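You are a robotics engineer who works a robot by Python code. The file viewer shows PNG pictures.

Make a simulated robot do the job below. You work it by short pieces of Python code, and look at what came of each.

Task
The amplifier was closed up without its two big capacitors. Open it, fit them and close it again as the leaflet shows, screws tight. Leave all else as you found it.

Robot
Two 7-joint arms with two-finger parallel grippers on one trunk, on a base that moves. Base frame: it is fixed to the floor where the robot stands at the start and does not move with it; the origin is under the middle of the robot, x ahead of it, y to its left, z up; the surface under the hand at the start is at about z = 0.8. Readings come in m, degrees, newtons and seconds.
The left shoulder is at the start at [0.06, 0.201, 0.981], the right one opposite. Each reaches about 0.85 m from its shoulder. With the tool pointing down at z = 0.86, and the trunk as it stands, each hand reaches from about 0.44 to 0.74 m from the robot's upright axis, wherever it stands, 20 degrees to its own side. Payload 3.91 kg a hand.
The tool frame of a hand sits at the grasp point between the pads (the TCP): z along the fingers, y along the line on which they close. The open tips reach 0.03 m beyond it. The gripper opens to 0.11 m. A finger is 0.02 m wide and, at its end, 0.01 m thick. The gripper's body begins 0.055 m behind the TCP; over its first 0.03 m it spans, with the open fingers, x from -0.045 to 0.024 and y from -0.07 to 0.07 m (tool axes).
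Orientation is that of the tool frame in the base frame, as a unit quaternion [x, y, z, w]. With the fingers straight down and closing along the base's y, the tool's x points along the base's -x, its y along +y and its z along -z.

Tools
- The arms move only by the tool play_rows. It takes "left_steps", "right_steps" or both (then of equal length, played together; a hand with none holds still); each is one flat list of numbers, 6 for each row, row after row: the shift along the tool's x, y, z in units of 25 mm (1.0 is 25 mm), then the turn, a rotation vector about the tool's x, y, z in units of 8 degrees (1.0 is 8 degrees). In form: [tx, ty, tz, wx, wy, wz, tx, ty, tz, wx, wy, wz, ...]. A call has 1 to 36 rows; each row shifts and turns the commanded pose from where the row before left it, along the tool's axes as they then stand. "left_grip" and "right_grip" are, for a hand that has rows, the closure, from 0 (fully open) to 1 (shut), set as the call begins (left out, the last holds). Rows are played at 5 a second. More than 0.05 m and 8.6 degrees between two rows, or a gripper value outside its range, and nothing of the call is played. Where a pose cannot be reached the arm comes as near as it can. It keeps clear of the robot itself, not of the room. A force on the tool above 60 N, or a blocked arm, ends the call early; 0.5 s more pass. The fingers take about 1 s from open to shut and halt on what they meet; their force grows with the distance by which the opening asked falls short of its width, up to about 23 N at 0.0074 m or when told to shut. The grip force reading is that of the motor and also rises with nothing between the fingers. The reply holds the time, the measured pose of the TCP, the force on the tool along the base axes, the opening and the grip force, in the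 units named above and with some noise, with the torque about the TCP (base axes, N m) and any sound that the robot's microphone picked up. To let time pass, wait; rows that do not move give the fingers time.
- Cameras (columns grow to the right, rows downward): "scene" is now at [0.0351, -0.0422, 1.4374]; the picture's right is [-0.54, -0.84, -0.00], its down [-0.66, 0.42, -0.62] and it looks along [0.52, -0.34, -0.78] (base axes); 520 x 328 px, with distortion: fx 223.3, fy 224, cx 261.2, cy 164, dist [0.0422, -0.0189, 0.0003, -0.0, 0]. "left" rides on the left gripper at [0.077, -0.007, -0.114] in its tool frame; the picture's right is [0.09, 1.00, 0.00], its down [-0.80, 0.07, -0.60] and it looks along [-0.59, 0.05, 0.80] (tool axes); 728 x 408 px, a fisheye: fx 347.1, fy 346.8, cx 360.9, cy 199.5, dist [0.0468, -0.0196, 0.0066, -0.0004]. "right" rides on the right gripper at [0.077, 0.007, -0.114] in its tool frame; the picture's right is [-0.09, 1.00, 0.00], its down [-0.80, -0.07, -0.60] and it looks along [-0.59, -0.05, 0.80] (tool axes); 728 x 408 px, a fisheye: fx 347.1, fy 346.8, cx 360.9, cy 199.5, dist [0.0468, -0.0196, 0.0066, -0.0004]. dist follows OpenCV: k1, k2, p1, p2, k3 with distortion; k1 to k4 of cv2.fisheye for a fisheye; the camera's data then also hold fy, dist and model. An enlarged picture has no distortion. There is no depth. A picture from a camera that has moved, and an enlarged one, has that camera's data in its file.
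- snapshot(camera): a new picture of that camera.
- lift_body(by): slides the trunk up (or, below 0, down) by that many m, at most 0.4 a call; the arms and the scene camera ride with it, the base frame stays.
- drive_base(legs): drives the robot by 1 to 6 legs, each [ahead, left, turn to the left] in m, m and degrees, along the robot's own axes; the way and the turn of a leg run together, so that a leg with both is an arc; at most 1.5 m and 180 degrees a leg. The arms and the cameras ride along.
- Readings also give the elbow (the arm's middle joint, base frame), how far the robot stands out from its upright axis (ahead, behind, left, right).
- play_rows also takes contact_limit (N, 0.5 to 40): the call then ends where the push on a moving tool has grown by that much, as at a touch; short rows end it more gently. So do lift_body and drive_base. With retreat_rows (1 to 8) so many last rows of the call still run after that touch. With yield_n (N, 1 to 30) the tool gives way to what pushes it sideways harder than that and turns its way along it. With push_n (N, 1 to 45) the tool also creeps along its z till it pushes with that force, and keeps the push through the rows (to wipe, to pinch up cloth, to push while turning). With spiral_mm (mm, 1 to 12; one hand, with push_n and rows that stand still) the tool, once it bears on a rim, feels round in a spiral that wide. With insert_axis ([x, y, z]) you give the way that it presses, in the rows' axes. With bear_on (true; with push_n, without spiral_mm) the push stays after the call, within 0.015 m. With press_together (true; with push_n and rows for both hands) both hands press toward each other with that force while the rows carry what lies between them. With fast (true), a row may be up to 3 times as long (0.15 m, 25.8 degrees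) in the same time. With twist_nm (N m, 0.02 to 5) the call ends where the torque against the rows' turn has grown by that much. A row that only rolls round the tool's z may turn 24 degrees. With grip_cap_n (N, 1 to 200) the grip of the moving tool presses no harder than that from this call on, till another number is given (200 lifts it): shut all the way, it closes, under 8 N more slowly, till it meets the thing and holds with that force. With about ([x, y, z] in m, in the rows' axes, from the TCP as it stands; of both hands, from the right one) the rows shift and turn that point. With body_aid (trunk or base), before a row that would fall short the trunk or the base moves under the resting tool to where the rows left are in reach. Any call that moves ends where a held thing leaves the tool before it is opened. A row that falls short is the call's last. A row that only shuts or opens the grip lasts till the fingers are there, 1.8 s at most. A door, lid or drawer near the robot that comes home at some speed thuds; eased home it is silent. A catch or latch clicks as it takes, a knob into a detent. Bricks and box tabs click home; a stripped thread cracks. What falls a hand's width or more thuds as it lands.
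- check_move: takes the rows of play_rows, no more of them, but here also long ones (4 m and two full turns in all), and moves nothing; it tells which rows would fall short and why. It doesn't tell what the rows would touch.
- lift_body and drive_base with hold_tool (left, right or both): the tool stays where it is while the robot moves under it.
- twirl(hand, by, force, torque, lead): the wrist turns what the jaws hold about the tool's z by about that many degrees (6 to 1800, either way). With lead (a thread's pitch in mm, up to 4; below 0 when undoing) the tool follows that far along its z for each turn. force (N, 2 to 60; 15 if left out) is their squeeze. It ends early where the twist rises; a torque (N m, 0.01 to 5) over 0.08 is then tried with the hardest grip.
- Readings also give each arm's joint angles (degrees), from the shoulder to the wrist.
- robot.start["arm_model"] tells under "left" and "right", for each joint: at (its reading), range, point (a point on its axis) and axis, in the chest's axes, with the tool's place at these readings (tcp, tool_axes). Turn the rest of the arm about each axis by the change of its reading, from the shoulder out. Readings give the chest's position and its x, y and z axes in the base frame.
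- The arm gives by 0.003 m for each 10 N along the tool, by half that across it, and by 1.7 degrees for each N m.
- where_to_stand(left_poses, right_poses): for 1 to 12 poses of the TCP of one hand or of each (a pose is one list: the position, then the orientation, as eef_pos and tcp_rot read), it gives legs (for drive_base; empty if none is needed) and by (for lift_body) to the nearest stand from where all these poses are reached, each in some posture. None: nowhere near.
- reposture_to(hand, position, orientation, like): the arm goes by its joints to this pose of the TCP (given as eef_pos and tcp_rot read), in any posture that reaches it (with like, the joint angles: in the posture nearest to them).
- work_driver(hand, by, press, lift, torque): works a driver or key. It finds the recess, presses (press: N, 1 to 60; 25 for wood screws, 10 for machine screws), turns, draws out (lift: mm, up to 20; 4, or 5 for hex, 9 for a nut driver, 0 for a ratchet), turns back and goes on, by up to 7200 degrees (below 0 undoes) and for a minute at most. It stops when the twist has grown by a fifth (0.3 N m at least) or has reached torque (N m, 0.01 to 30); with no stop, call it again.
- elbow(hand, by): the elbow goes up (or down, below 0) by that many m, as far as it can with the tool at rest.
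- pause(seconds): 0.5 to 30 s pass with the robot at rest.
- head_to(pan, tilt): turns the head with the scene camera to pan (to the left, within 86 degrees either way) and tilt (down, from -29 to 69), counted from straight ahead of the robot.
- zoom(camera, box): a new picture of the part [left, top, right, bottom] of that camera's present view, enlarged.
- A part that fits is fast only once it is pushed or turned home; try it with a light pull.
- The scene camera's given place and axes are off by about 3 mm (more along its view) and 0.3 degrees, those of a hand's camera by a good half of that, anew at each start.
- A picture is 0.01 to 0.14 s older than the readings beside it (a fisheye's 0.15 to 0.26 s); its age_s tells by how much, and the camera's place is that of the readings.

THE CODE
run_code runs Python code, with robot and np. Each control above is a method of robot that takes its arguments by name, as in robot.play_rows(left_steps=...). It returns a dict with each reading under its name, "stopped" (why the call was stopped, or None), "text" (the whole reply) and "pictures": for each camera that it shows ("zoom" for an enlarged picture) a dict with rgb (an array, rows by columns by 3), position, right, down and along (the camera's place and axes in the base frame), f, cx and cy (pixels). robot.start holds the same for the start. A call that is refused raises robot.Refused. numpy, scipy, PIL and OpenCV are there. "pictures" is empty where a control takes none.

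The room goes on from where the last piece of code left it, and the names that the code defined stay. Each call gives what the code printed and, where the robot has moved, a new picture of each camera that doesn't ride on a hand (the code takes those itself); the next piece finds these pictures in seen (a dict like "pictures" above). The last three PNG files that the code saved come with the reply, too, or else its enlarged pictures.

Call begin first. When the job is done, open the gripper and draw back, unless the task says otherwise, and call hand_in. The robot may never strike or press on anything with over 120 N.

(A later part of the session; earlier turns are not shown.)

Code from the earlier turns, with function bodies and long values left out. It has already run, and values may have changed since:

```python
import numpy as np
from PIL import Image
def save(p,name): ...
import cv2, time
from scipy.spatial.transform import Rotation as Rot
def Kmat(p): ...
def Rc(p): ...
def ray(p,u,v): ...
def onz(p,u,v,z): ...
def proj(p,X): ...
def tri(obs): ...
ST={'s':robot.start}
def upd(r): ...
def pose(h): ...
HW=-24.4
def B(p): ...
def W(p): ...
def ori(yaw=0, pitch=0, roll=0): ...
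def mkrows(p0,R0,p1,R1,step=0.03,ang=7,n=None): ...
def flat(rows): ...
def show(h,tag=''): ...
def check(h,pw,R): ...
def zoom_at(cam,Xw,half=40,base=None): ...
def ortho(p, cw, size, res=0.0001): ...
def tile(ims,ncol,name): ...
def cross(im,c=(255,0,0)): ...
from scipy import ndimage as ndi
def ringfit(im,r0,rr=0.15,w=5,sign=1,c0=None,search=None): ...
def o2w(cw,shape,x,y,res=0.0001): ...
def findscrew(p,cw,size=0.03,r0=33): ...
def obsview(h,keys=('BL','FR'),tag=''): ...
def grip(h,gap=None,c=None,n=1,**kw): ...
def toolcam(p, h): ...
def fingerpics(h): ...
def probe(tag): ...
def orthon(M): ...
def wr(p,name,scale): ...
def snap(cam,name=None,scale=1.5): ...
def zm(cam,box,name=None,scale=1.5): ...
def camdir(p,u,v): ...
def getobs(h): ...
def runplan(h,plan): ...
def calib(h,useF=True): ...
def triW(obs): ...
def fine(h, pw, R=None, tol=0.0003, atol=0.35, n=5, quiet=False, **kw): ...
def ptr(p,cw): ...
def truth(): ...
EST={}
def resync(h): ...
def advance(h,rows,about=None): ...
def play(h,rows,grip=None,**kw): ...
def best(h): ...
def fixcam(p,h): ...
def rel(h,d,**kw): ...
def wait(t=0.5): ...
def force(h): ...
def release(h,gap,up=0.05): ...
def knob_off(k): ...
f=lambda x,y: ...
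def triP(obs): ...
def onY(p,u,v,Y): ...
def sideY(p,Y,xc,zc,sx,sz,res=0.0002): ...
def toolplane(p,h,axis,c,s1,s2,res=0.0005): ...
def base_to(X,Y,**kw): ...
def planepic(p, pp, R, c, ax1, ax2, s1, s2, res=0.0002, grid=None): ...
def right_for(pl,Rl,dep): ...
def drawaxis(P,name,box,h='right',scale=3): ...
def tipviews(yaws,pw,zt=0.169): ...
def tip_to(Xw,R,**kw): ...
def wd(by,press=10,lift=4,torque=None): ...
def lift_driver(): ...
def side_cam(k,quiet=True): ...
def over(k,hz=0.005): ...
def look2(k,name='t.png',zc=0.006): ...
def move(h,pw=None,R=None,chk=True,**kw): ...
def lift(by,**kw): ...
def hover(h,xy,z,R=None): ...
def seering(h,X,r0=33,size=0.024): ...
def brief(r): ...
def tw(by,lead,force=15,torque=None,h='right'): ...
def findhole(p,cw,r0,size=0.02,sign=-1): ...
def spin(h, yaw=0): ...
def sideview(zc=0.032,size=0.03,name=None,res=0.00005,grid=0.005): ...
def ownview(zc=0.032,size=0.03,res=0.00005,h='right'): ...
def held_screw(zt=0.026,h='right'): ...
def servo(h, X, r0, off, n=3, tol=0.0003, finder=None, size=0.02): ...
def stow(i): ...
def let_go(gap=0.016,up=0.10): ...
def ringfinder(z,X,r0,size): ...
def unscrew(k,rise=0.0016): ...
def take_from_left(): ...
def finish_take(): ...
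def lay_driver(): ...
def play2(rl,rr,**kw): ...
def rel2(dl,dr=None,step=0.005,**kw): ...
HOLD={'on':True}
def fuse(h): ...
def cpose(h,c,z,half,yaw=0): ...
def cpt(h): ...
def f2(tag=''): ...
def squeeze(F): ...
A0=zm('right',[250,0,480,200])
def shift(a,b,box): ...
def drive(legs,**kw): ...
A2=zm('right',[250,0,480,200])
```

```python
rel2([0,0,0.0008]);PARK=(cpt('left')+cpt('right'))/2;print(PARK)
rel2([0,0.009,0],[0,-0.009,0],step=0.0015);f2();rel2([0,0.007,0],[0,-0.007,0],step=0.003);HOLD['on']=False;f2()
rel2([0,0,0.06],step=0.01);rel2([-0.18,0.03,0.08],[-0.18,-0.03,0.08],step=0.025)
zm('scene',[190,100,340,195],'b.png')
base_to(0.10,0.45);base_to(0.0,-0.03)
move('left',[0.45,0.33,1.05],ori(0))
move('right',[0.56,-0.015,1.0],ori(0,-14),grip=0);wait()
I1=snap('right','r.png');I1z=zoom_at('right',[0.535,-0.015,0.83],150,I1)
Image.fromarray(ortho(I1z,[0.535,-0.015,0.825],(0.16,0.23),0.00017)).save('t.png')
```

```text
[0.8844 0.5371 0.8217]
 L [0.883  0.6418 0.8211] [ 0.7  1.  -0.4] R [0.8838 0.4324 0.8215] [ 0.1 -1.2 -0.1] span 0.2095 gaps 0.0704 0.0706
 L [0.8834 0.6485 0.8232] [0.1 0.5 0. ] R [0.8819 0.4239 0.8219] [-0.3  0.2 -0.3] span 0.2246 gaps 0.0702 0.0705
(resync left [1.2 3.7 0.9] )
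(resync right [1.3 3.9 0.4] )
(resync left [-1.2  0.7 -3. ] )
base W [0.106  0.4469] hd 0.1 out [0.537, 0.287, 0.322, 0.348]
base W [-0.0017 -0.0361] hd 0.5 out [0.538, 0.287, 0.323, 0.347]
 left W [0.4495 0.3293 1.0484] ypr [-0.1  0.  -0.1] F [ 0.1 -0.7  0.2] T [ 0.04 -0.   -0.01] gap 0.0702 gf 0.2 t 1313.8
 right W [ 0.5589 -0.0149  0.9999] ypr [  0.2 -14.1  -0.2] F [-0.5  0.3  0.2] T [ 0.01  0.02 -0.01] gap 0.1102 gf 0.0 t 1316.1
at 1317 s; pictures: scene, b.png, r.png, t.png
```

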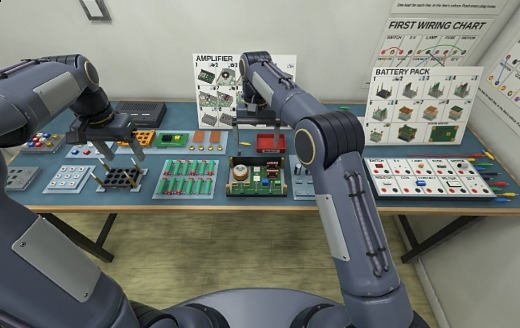

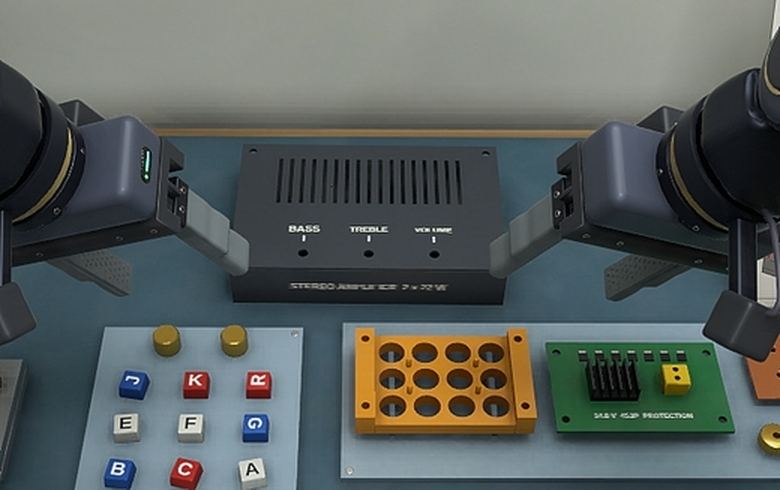

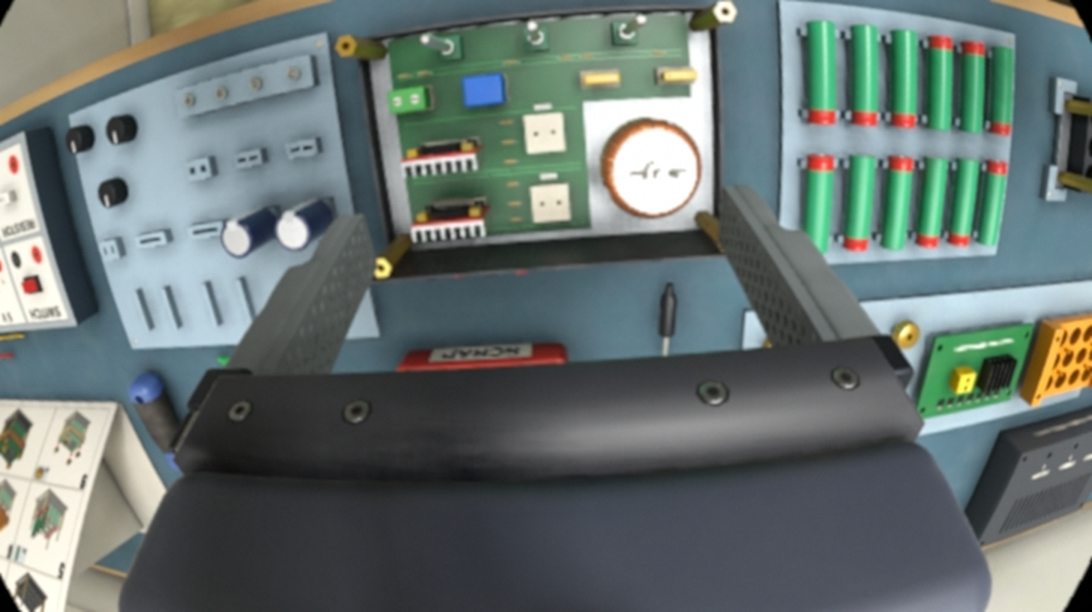

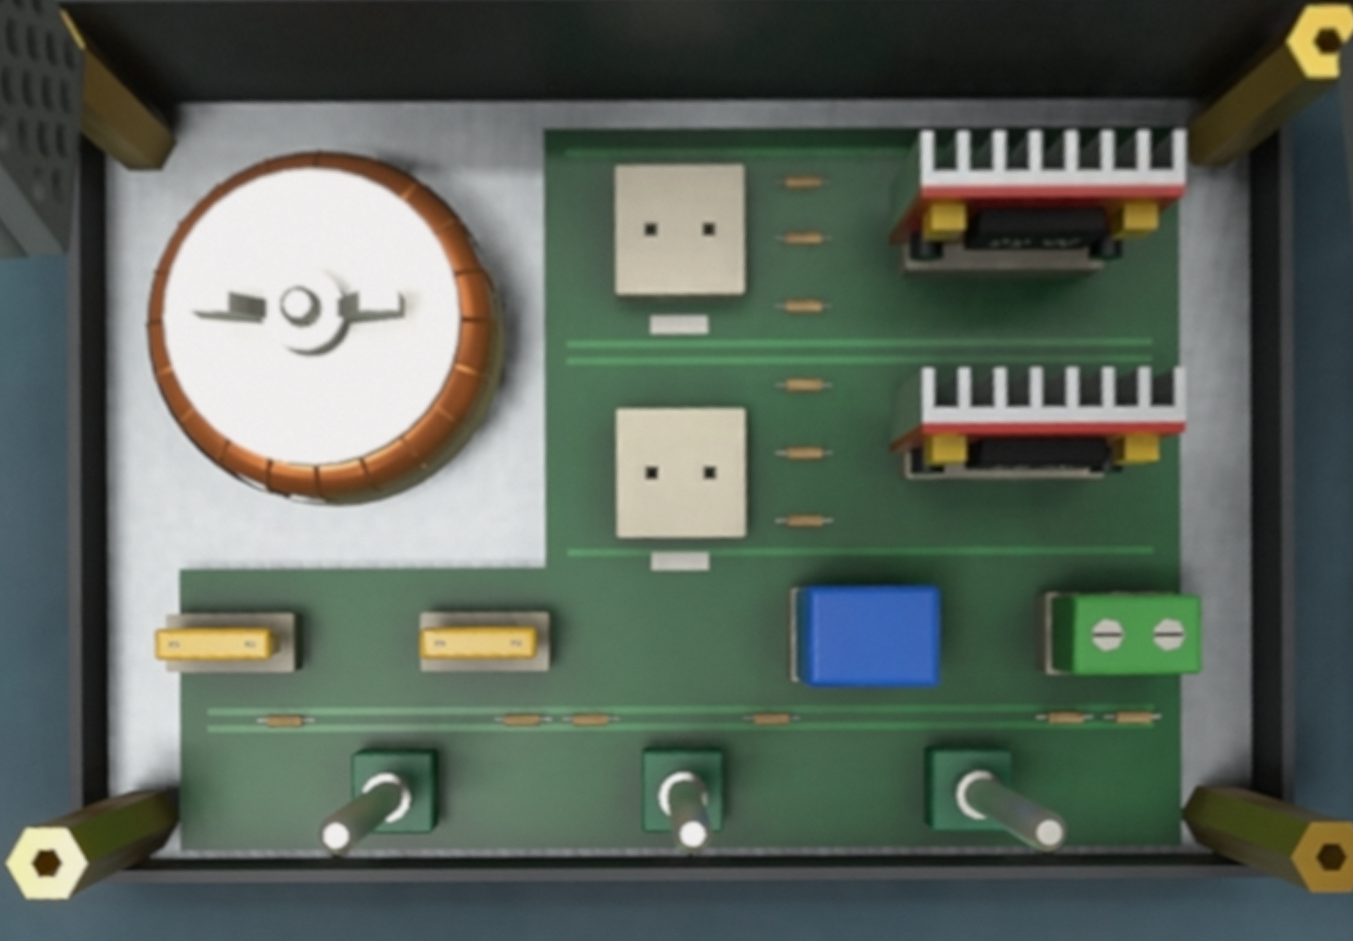

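```python
def darkspot(p,cw,size=0.005):
    im=ortho(p,cw,size,0.00005);g=cv2.GaussianBlur(im.astype(np.float32).mean(2),(0,0),1.5);bg=np.percentile(g,80);m=g<bg-0.25*(bg-g.min())
    lab,n=ndi.label(m);k=lab[np.unravel_index(g.argmin(),g.shape)];mm=ndi.binary_fill_holes(lab==k);ys,xs=np.nonzero(mm)
    x,y=(xs.min()+xs.max())/2,(ys.min()+ys.max())/2
    return o2w(cw,im.shape,x,y,0.00005),(np.ptp(xs)*0.05,np.ptp(ys)*0.05)
cw=[0.535,-0.015,0.825];sh=(941,1353)
PH=[o2w(cw,sh,x,y,0.00017) for x,y in[(651,229),(709,229),(652,472),(710,472)]];print(np.array(PH))
obs=[[] for _ in PH];ims=[];CAPV=[]
for pw,R in(([0.60,-0.015,0.95],ori(0,-8)),([0.555,-0.005,0.94],ori(90,0)),([0.555,-0.025,0.94],ori(-90,0))):
    if R is not None and abs((pose('right')[1].inv()*R).magnitude())>2.5: move('right',pw,ori(0),quiet=True)
    move('right',pw,R);wait();P=snap('right')
    z=zoom_at('right',np.mean(PH,0),60,P);ims.append(ortho(z,np.mean(PH,0),(0.08,0.04)))
    for i,X in enumerate(PH):
        Xf,sz=darkspot(z,X,0.008);obs[i].append((z,Xf));print(i,Xf,np.round(sz,2))
tile(ims,3,'t.png')
for o in obs: print(triW(o))
```

```text
[[ 0.576  -0.0107  0.825 ]
 [ 0.576  -0.0206  0.825 ]
 [ 0.5347 -0.0109  0.825 ]
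 [ 0.5347 -0.0208  0.825 ]]
 right W [ 0.602  -0.0146  0.948 ] ypr [-0.4 -8.1 -0. ] F [-0.2 -0.1 -0.6] T [ 0.04  0.02 -0.01] gap 0.1102 gf 0.0 t 1318.0
0 [ 0.5769 -0.0093  0.825 ] [2.3  2.25]
1 [ 0.5769 -0.0191  0.825 ] [2.3 2.3]
2 [ 0.5358 -0.0095  0.825 ] [2.25 2.25]
3 [ 0.5358 -0.0193  0.825 ] [2.3  2.25]
 right W [ 0.5541 -0.0057  0.9399] ypr [89.8 -0.  -0.3] F [-0.8 -0.2  0.4] T [ 0.01 -0.02  0.  ] gap 0.1102 gf 0.1 t 1321.6
0 [ 0.5761 -0.0112  0.825 ] [2.3  2.35]
1 [ 0.5761 -0.021   0.825 ] [2.3 2.3]
2 [ 0.5349 -0.0113  0.825 ] [2.3 2.3]
3 [ 0.535  -0.0212  0.825 ] [2.3 2.3]
 right W [ 0.554  -0.0251  0.9404] ypr [-90.1  -0.1   0.2] F [-0.2  0.2 -0.4] T [-0.03  0.03  0.01] gap 0.1102 gf 0.1 t 1328.2
0 [ 0.5772 -0.0097  0.825 ] [2.35 2.3 ]
1 [ 0.5773 -0.0195  0.825 ] [2.3  2.25]
2 [ 0.5362 -0.0099  0.825 ] [2.25 2.3 ]
3 [ 0.5363 -0.0197  0.825 ] [2.25 2.3 ]
(array([ 0.5771, -0.01  ,  0.8223]), array([0.73, 0.67, 0.57]))
(array([ 0.5771, -0.02  ,  0.8222]), array([0.73, 0.67, 0.57]))
(array([ 0.5355, -0.0102,  0.8224]), array([0.77, 0.78, 0.63]))
(array([ 0.5355, -0.0201,  0.8223]), array([0.76, 0.77, 0.64]))
at 1329 s; pictures: scene, t.png
```

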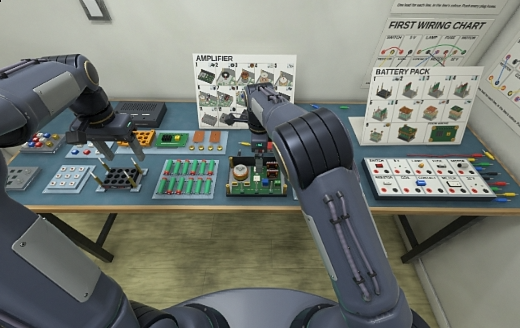

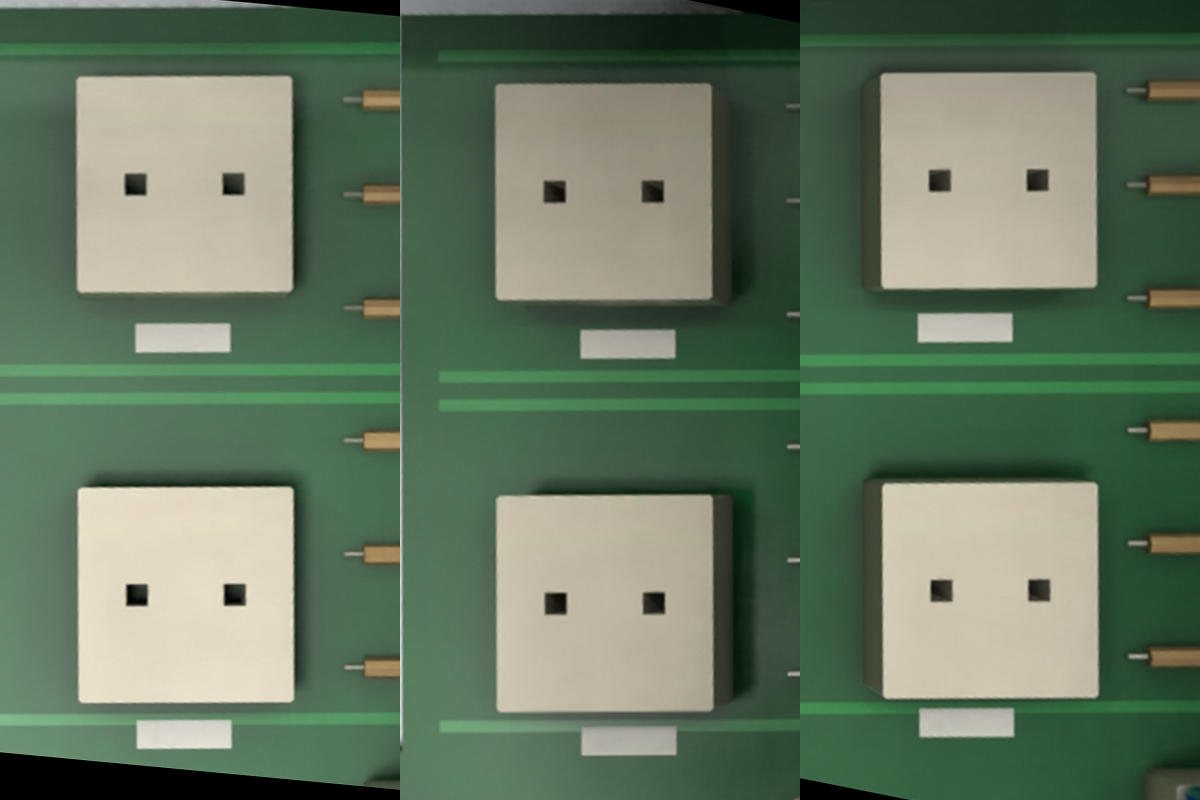

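```python
SK={'rear':np.array([0.5771,-0.015,0.8215]),'front':np.array([0.5355,-0.0152,0.8215])}
move('right',[0.555,-0.025,0.96],ori(0),quiet=True)
ims=[];CV=[]
for pw,R in(([0.59,-0.19,0.95],ori(0,0)),([0.57,-0.19,0.95],ori(-80,0)),([0.57,-0.19,0.95],ori(0,0)),([0.57,-0.19,0.95],ori(80,0))):
    move('right',pw,R,quiet=True);wait();P=snap('right');z=zoom_at('right',[0.571,-0.192,0.855],75,P);CV.append(z)
    ims.append(cross(ortho(z,[0.571,-0.192,0.855],(0.04,0.08))))
tile(ims,2,'t.png')
move('right',[0.55,-0.25,0.98],ori(0),quiet=True)
Sx=snap('scene');u,v=proj(Sx,B([0.895,0.205,0.94]))[0];zm('scene',[u-15,v-12,u+25,v+14],'a.png',2);
```

```text
at 1347 s; pictures: scene, t.png, a.png
```

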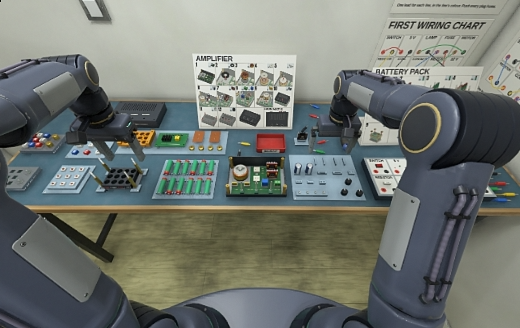

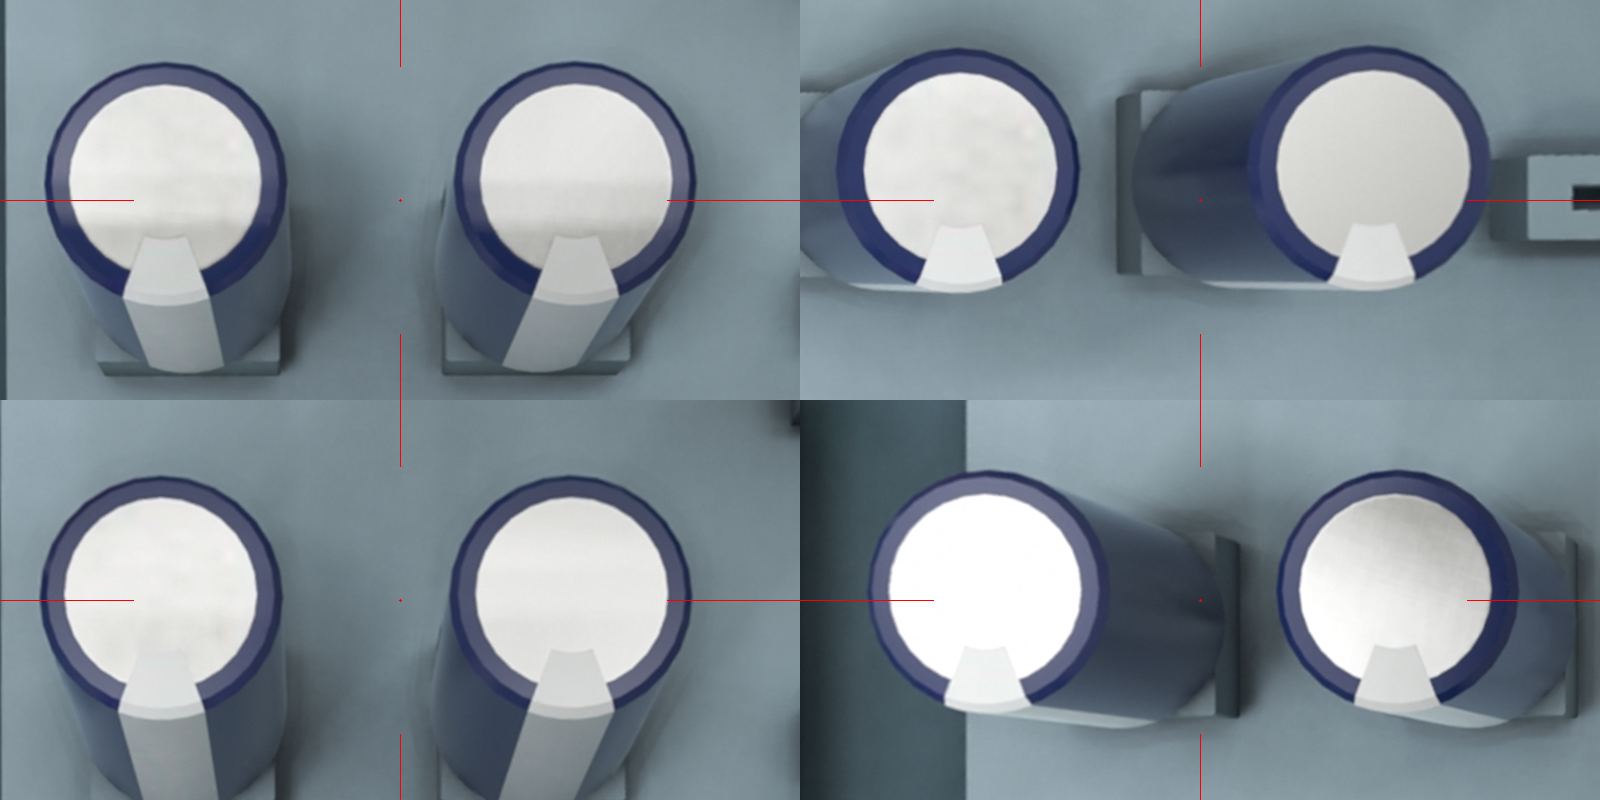

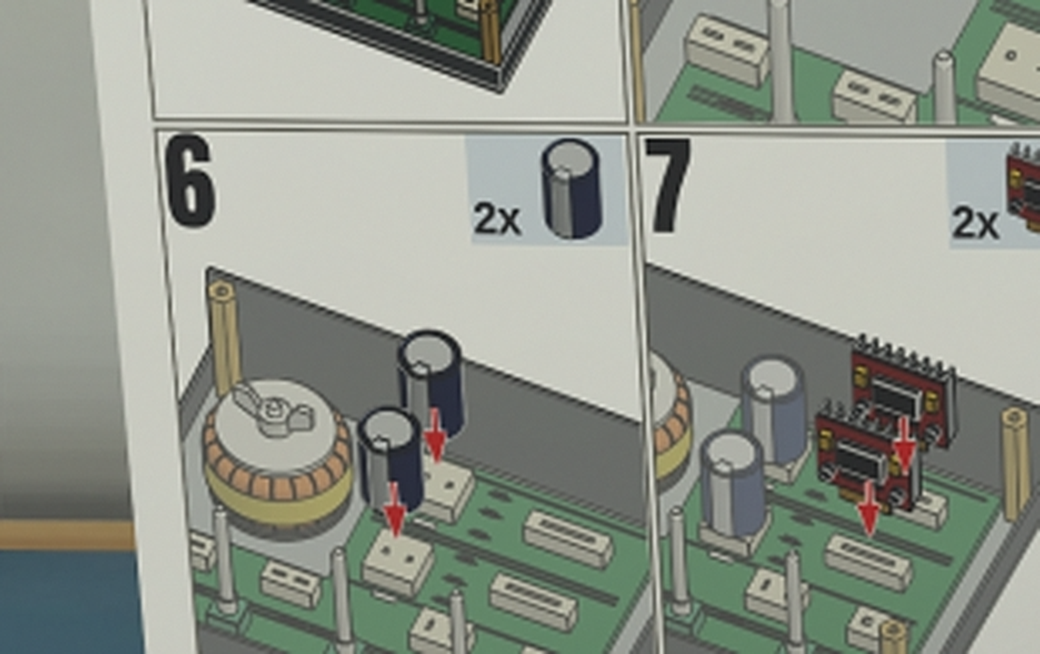

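```python
cw=[0.571,-0.192,0.855];sh=(400,800);f=lambda x,y:o2w(cw,sh,x,y)
c1=triW([(CV[0],f(165.5,181)),(CV[1],f(160.5,169)),(CV[2],f(161,193)),(CV[3],f(185,190))]);c2=triW([(CV[0],f(576,180)),(CV[1],f(573,166)),(CV[2],f(571.5,192)),(CV[3],f(595.5,190))]);print(c1,c2)
CP=[c1[0],c2[0]];CZ=(c1[0][2]+c2[0][2])/2
def capfinder(z,X,r0,size): return findhole(z,X,r0,size,sign=1)
def pick_cap(i):
    X=np.array([*CP[i][:2],CZ])
    move('right',[*X[:2],0.95],ori(0),grip=1-0.032/0.11,quiet=True);hover('right',X,CZ+0.0306+0.012)
    Xf,z,im=servo('right',X,98,[0,0],finder=capfinder,size=0.032)
    p=W(EST['right'][0]);r=move('right',[p[0],p[1],CZ+0.0306-0.020],step=0.004,contact_limit=3);assert not r['stopped']
    grip('right',c=1);wait();show('right')
    for k in range(4): rel('right',[0,0,0.0015],quiet=True);print(force('right'),end=' ')
    r=rel('right',[0,0,0.012],step=0.002,contact_limit=6);assert not r['stopped']
    rel('right',[0,0,0.09]);assert ST['s']['right_finger_gap']>0.018
pick_cap(0)
def pins_view():
    move('left',[0.53,0.10,0.99],ori(-90,55),grip=0,quiet=True)
    move('right',[0.53,-0.08,1.03],ori(0),quiet=True);a=sideview(0.04,0.06,res=0.0001,grid=0.01)
    move('right',[0.53,-0.08,1.03],ori(90),quiet=True);c=sideview(0.04,0.06,res=0.0001,grid=0.01)
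    move('right',[0.53,-0.08,1.03],ori(0),quiet=True);wait();b,zo=ownview(0.0106,0.06,0.0001)
    tile([a,c,b],3,'t.png')
pins_view()
```

```text
(array([ 0.5734, -0.1685,  0.8515]), array([0.53, 1.  , 0.71, 1.08])) (array([ 0.5735, -0.2103,  0.8515]), array([0.52, 1.19, 0.74, 1.22]))
servo [ 0.573  -0.1679  0.8515] 97.0 0.88 err [0.28 0.82] cmd err [-0.15  0.67]
servo [ 0.5729 -0.1679  0.8515] 96.8 0.88 err [0.34 0.32] cmd err [0.06 0.2 ]
 right W [ 0.5711 -0.167   0.8614] ypr [0.  0.1 0. ] F [-0.9  1.2  0.3] T [ 0.02 -0.01 -0.03] gap 0.0323 gf 0.1 t 1353.9
 right W [ 0.571  -0.1675  0.8616] ypr [ 0.  -0.1  0.1] F [ 0.2 -0.1  0.3] T [-0.04 -0.02 -0.01] gap 0.0237 gf 23.2 t 1355.2
[ 0.54 -1.18 -1.1 ] [-0.36  0.06 -0.6 ] [-0.09 -0.04 -0.4 ] [ 0.3   0.79 -0.3 ]  right W [ 0.573  -0.1673  0.8814] ypr [ 0.  -0.   0.1] F [-1.   0.1  0.6] T [-0.   -0.04 -0.01] gap 0.0237 gf 23.4 t 1361.5
 right W [ 0.5709 -0.1698  0.9701] ypr [-0.1 -0.   0.1] F [-0.1 -0.4 -0.5] T [-0.02 -0.01  0.  ] gap 0.0237 gf 23.1 t 1362.9
at 1375 s; pictures: scene, t.png
```

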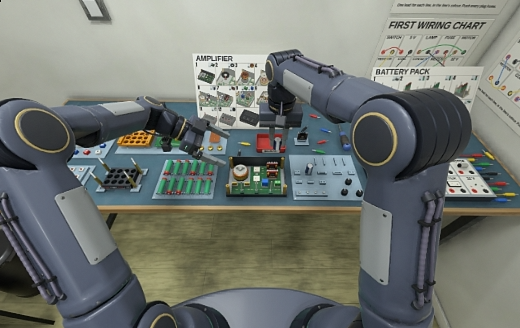

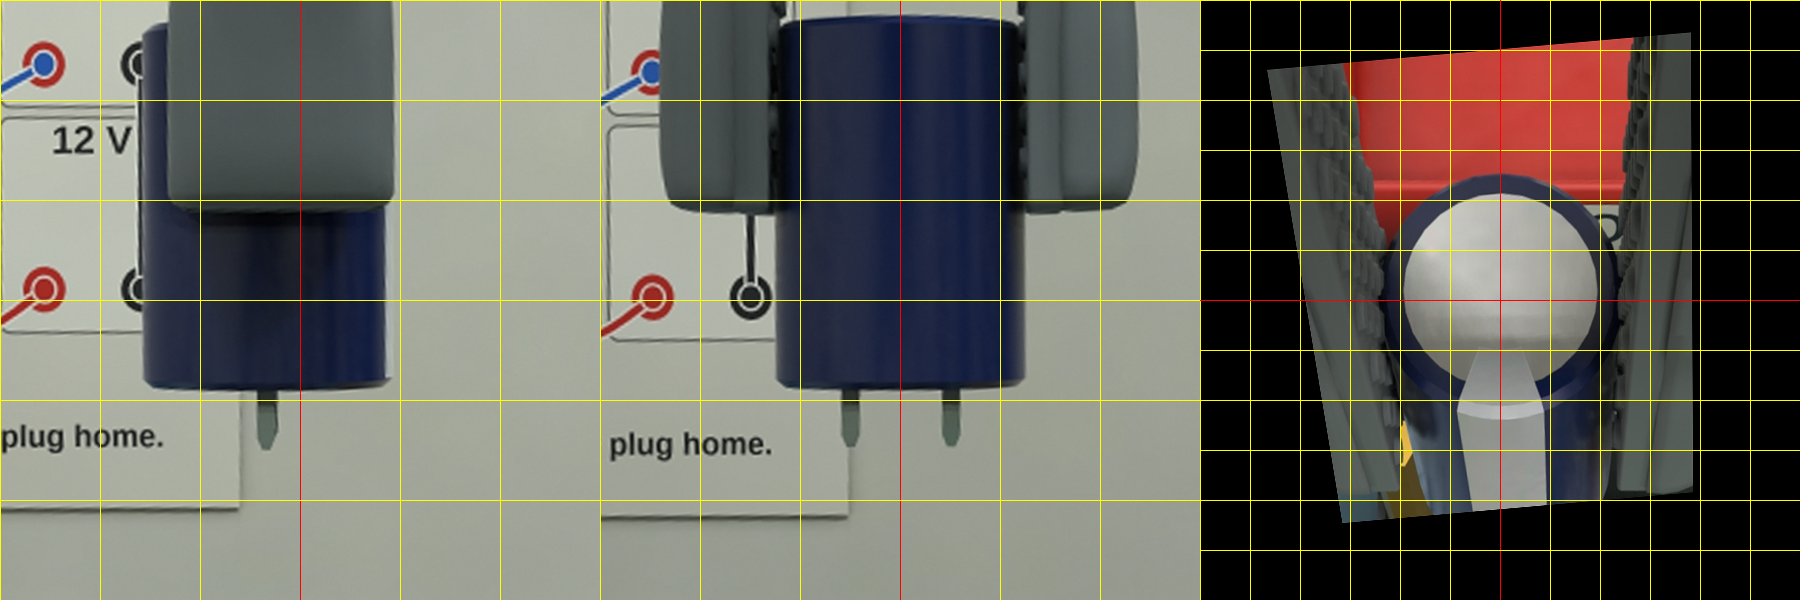

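```python
def pairfinder(z,X,r0,size):
    a,sa=darkspot(z,X+[0,0.005,0],0.008);b,sb=darkspot(z,X+[0,-0.005,0],0.008);d=a-b
    ok=abs(np.linalg.norm(d)-0.01)<0.0006 and max(sa+sb)<3
    return (a+b)/2,np.linalg.norm(d)*1000,1.0 if ok else 0.0,None
move('left',[0.56,0.16,0.96],ori(-90,30),quiet=True)
def cap_down(k,off):
    X=SK[k];R=ori(0.2)
    move('right',[*X[:2],0.96],R,quiet=True);hover('right',X,X[2]+off[2]+0.030,R)
    Xf,z,im=servo('right',X,0,off,finder=pairfinder,n=4,tol=0.00025);wr(z,'b.png',1)
    p=W(EST['right'][0]);move('right',[p[0],p[1],X[2]+off[2]+0.003],step=0.005,contact_limit=2.5)
    r=move('right',[p[0],p[1],X[2]+off[2]-0.005],step=0.0007,contact_limit=2.5);zz=W(pose('right')[0])[2]
    print('pin depth mm',round((X[2]+off[2]-zz)*1000,1),force('right'));capshots(k)
def capshots(k):
    X=SK[k];P=snap('right');z=zoom_at('right',X,50,P);P=snap('left');z2=zoom_at('left',X+[0,0,0.005],30,P);tile([z['rgb'],z2['rgb']],2,'a.png')
cap_down('rear',np.array([-0.00145,0,0.0542]))
```

```text
servo [ 0.5775 -0.0151  0.8215] 10.0 1.0 err [-0.89 -0.01] cmd err [-1.03 -0.14]
servo [ 0.577  -0.0152  0.8215] 10.0 1.0 err [-0.88  0.02] cmd err [-0.59 -0.04]
servo [ 0.577  -0.0147  0.8215] 9.9 1.0 err [-0.03  0.22] cmd err [-0.31  0.5 ]
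servo [ 0.5773 -0.0153  0.8215] 10.0 1.0 err [ 0.08 -0.55] cmd err [ 0.16 -0.41]
 right W [ 0.5752 -0.0137  0.8773] ypr [ 0.3  0.1 -0.1] F [ 0.5  0.6 -0.3] T [-0.03  0.03 -0.01] gap 0.0237 gf 22.4 t 1386.4
STOPPED: stopped in row 9 (right hand): the force on the tool changed by as much as was asked; the commanded pose now lies on the row's line, as far along as the tool got
 right W [ 0.5758 -0.0156  0.8745] ypr [ 0.3 -0.   0. ] F [-0.8 -0.1 -1.4] T [ 0.07 -0.01  0.03] gap 0.0237 gf 23.2 t 1388.7
pin depth mm 1.2 [ 0.35  0.93 -1.1 ]
at 1389 s; pictures: scene, b.png, a.png
```

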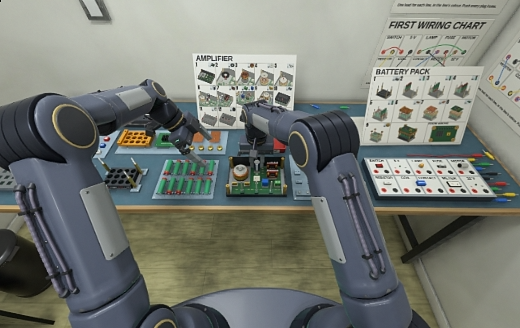

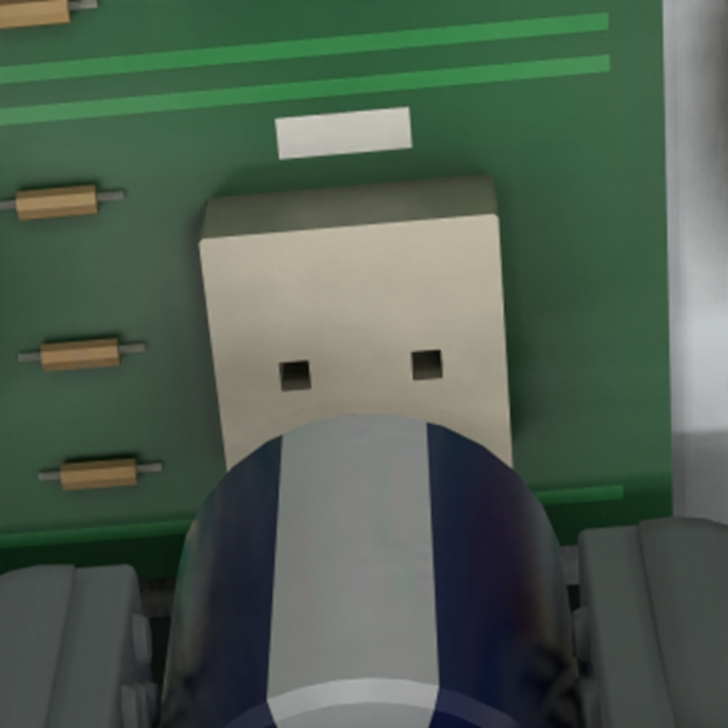

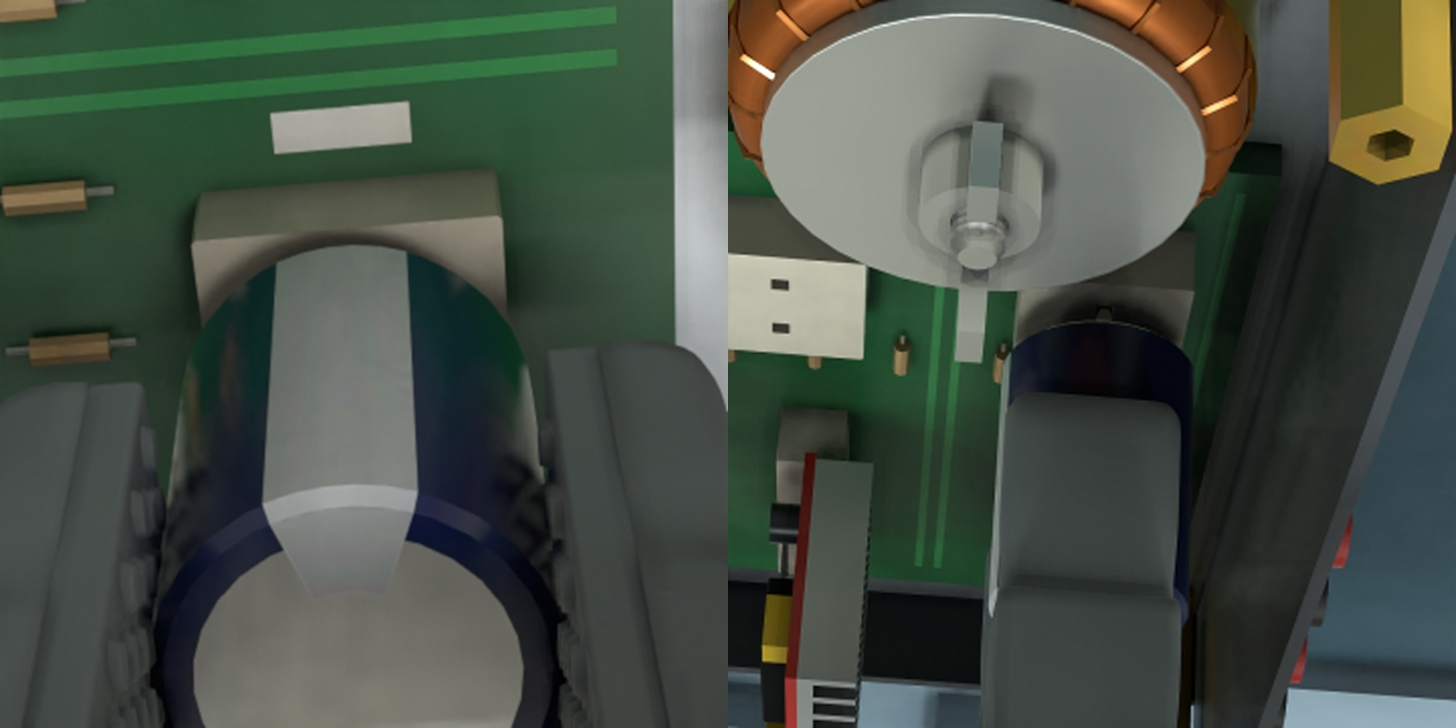

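```python
def push_steps(zref,n=10,d=0.0008,Fmax=14,h='right'):
    HOLD['on']=True
    for i in range(n):
        r=rel(h,[0,0,-d],quiet=True);f=force(h);print('depth',round((zref-W(pose(h)[0])[2])*1000,1),f)
        if f[2]>Fmax or np.linalg.norm(f[:2])>8: break
    HOLD['on']=False
push_steps(SK['rear'][2]+0.0542,n=6,Fmax=7);capshots('rear')
```

```text
depth 1.2 [-0.1  -1.47  2.2 ]
depth 1.4 [-0.31 -1.02  1.7 ]
depth 1.6 [ 0.57 -0.29  3.3 ]
depth 1.9 [-0.65 -0.74  5.7 ]
depth 2.0 [-0.83 -0.6   5.8 ]
depth 4.4 [-0.89 -0.95  8.  ]
at 1395 s; pictures: scene, a.png
```

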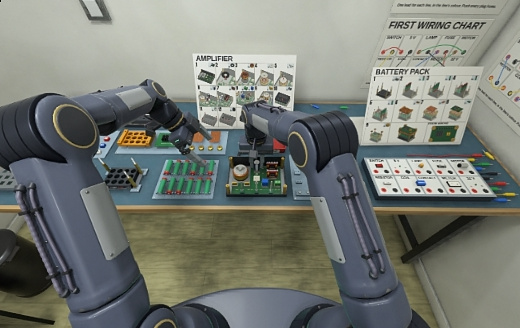

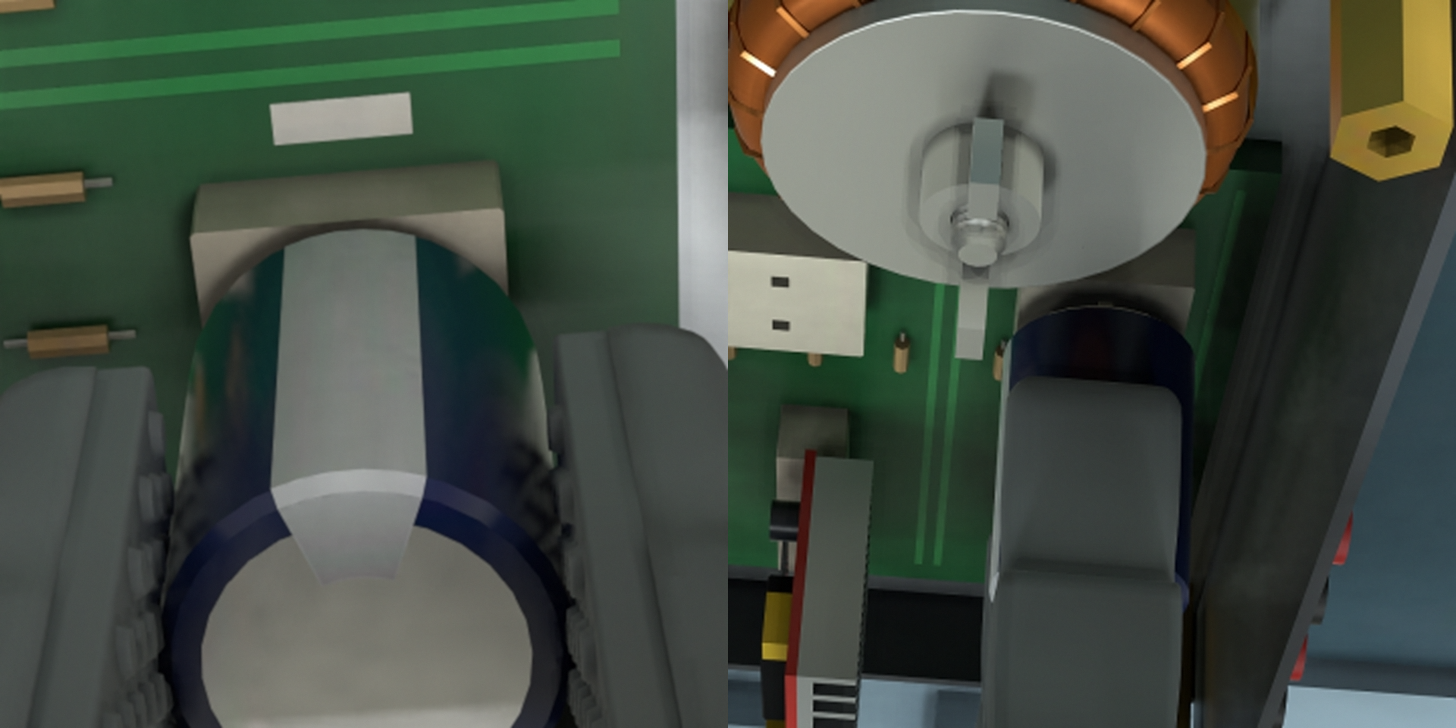

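```python
push_steps(SK['rear'][2]+0.0542,n=10,Fmax=17);capshots('rear')
```

```text
depth 4.4 [-0.62 -1.05  8.6 ]
depth 4.1 [-1.64 -0.74  9.4 ]
depth 4.2 [-1.52 -1.02 11.1 ]
depth 4.4 [-1.48 -2.54 12.4 ]
depth 4.4 [-2.17 -1.75 14.1 ]
depth 4.6 [-2.31 -1.93 12.5 ]
depth 7.3 [-1.47 -0.88  9.6 ]
depth 7.4 [-0.8  -0.91 10.8 ]
depth 7.6 [-0.49 -2.31 13.5 ]
depth 7.6 [-0.89  0.03 12.1 ]
at 1403 s; pictures: scene, a.png
```

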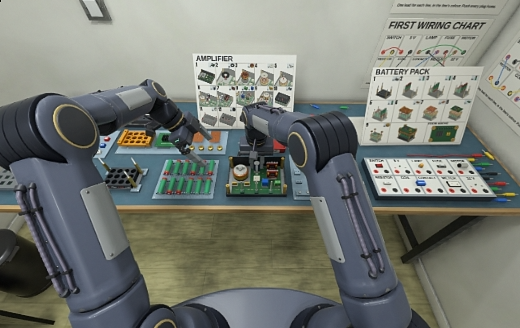

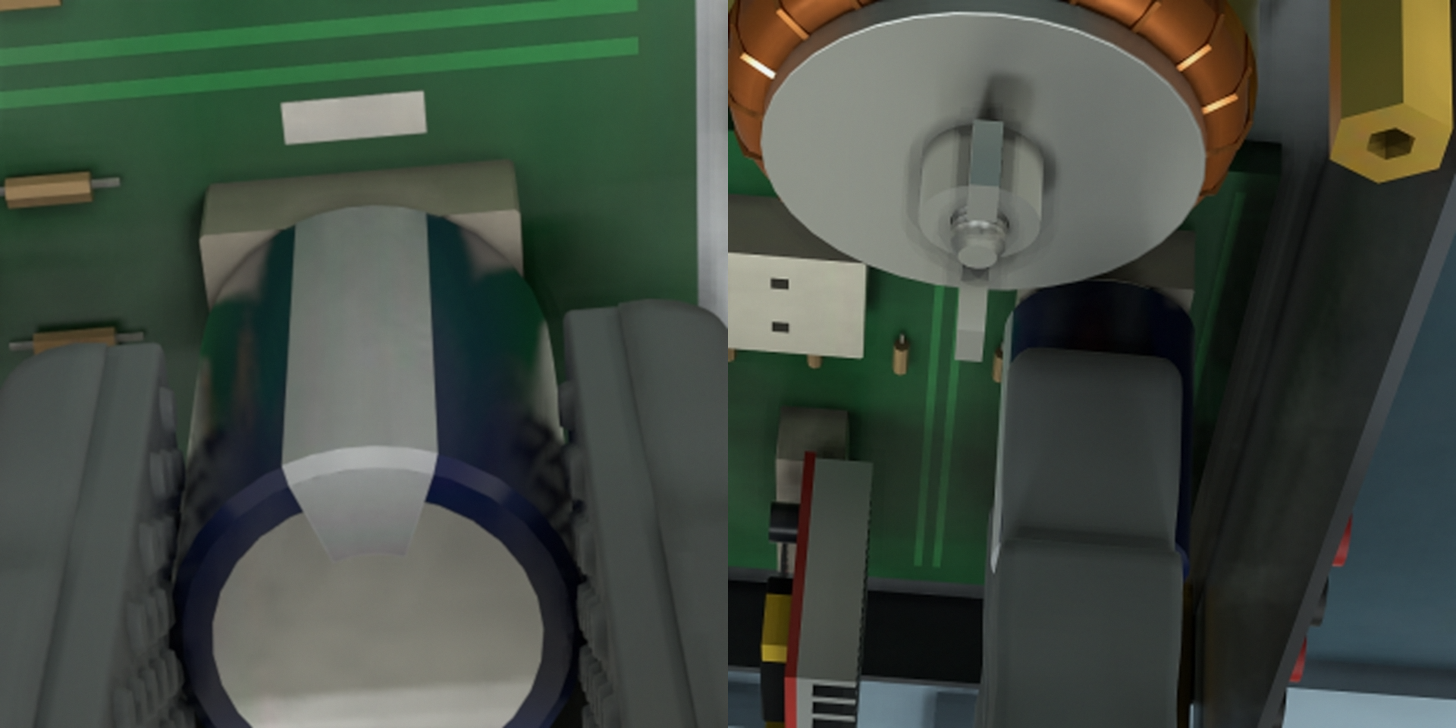

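```python
def seat_and_test(zref,Fmax=19,pull=3.0):
    push_steps(zref,n=8,Fmax=Fmax);HOLD['on']=True
    f=force('right');rel('right',[0,0,max(0,(f[2]-4)*0.0004)],step=0.002,quiet=True)
    for i in range(12):
        rel('right',[0,0,0.0006],quiet=True);f=force('right');print('pull: depth',round((zref-W(pose('right')[0])[2])*1000,1),f)
        if f[2]<-pull: break
    rel('right',[0,0,-0.0015],quiet=True);print(force('right'));HOLD['on']=False
seat_and_test(SK['rear'][2]+0.0542);capshots('rear')
```

```text
depth 7.6 [-1.83  0.16 13.8 ]
depth 7.6 [-2.25 -1.57 17.8 ]
depth 7.6 [-3.16 -1.98 19.2 ]
pull: depth 7.6 [-0.12 -0.94  5.2 ]
pull: depth 7.6 [ 0.5  -1.09  4.4 ]
pull: depth 7.6 [-0.42 -0.52  1.7 ]
pull: depth 7.6 [0.1  0.26 2.6 ]
pull: depth 7.6 [-0.42  0.69 -0.3 ]
pull: depth 7.6 [-0.43  0.46 -0.3 ]
pull: depth 7.6 [ 0.52  3.2  -3.7 ]
[ 1.37  0.84 -1.  ]
at 1414 s; pictures: scene, a.png
```

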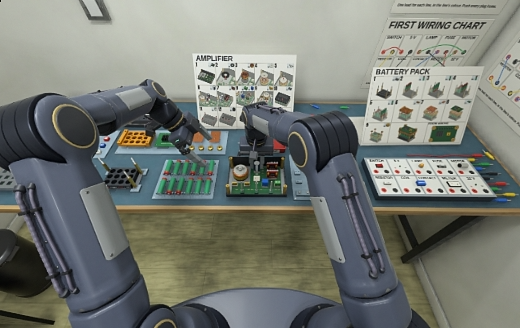

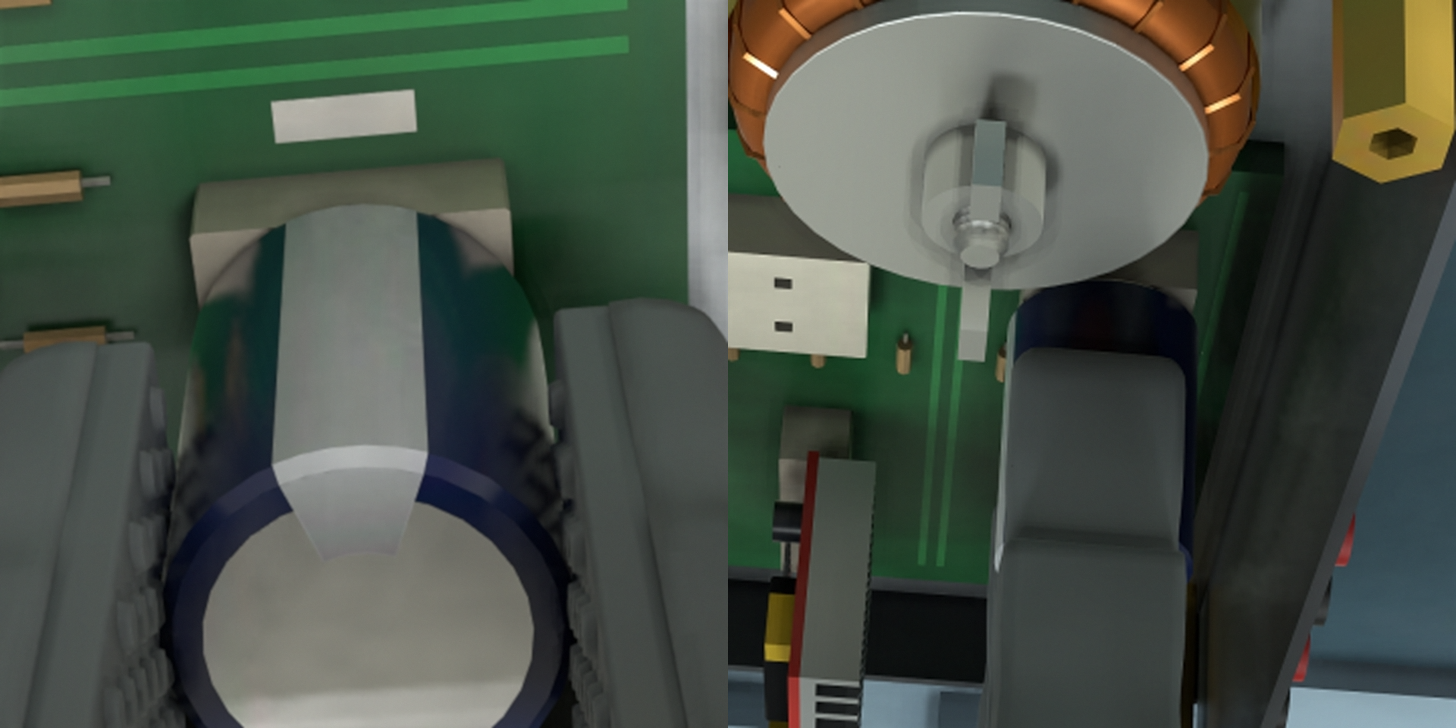

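```python
def last_press(F=14,gap=0.031):
    HOLD['on']=True;rel('right',[0,0,-F*0.00045],step=0.001,quiet=True);f=force('right');print(f);rel('right',[0,0,(f[2]-1.5)*0.00042],step=0.002,quiet=True);print(force('right'));HOLD['on']=False
    grip('right',gap);wait();resync('right');r=rel('right',[0,0,0.026],step=0.004,contact_limit=3,quiet=True);rel('right',[0,0,0.06],quiet=True)
last_press()
pick_cap(1);pins_view()
```

```text
[-1.88  0.03 11.3 ]
[0.39 0.84 6.  ]
servo [ 0.5737 -0.2101  0.8515] 97.1 0.88 err [-0.44 -0.3 ] cmd err [-0.02 -0.01]
 right W [ 0.5743 -0.2092  0.8596] ypr [ 0.2 -0.1 -0.1] F [ 0.7 -0.  -0.6] T [-0.02  0.02  0.01] gap 0.0316 gf 0.1 t 1429.4
 right W [ 0.5743 -0.2091  0.86  ] ypr [-0.3 -0.2 -0. ] F [-0.5 -1.  -0.3] T [-0.    0.01  0.02] gap 0.0236 gf 23.4 t 1430.7
[ 0.14  0.17 -0.7 ] [-0.78 -0.46 -0.4 ] [0.51 0.34 0.6 ] [-0.41 -0.07 -0.2 ]  right W [ 0.5742 -0.2095  0.8793] ypr [-0.3 -0.2 -0. ] F [ 0.1 -0.4 -1. ] T [ 0.02 -0.01 -0.03] gap 0.0236 gf 22.7 t 1436.7
 right W [ 0.5741 -0.2102  0.9699] ypr [-0.3 -0.2 -0. ] F [-0.2  0.4  0. ] T [-0.   -0.02 -0.03] gap 0.0236 gf 22.9 t 1437.9
(resync right [-3.4 -0.  -1.3] )
(resync right [ 3.4 -1.3  0.7] )
at 1448 s; pictures: scene, t.png
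```

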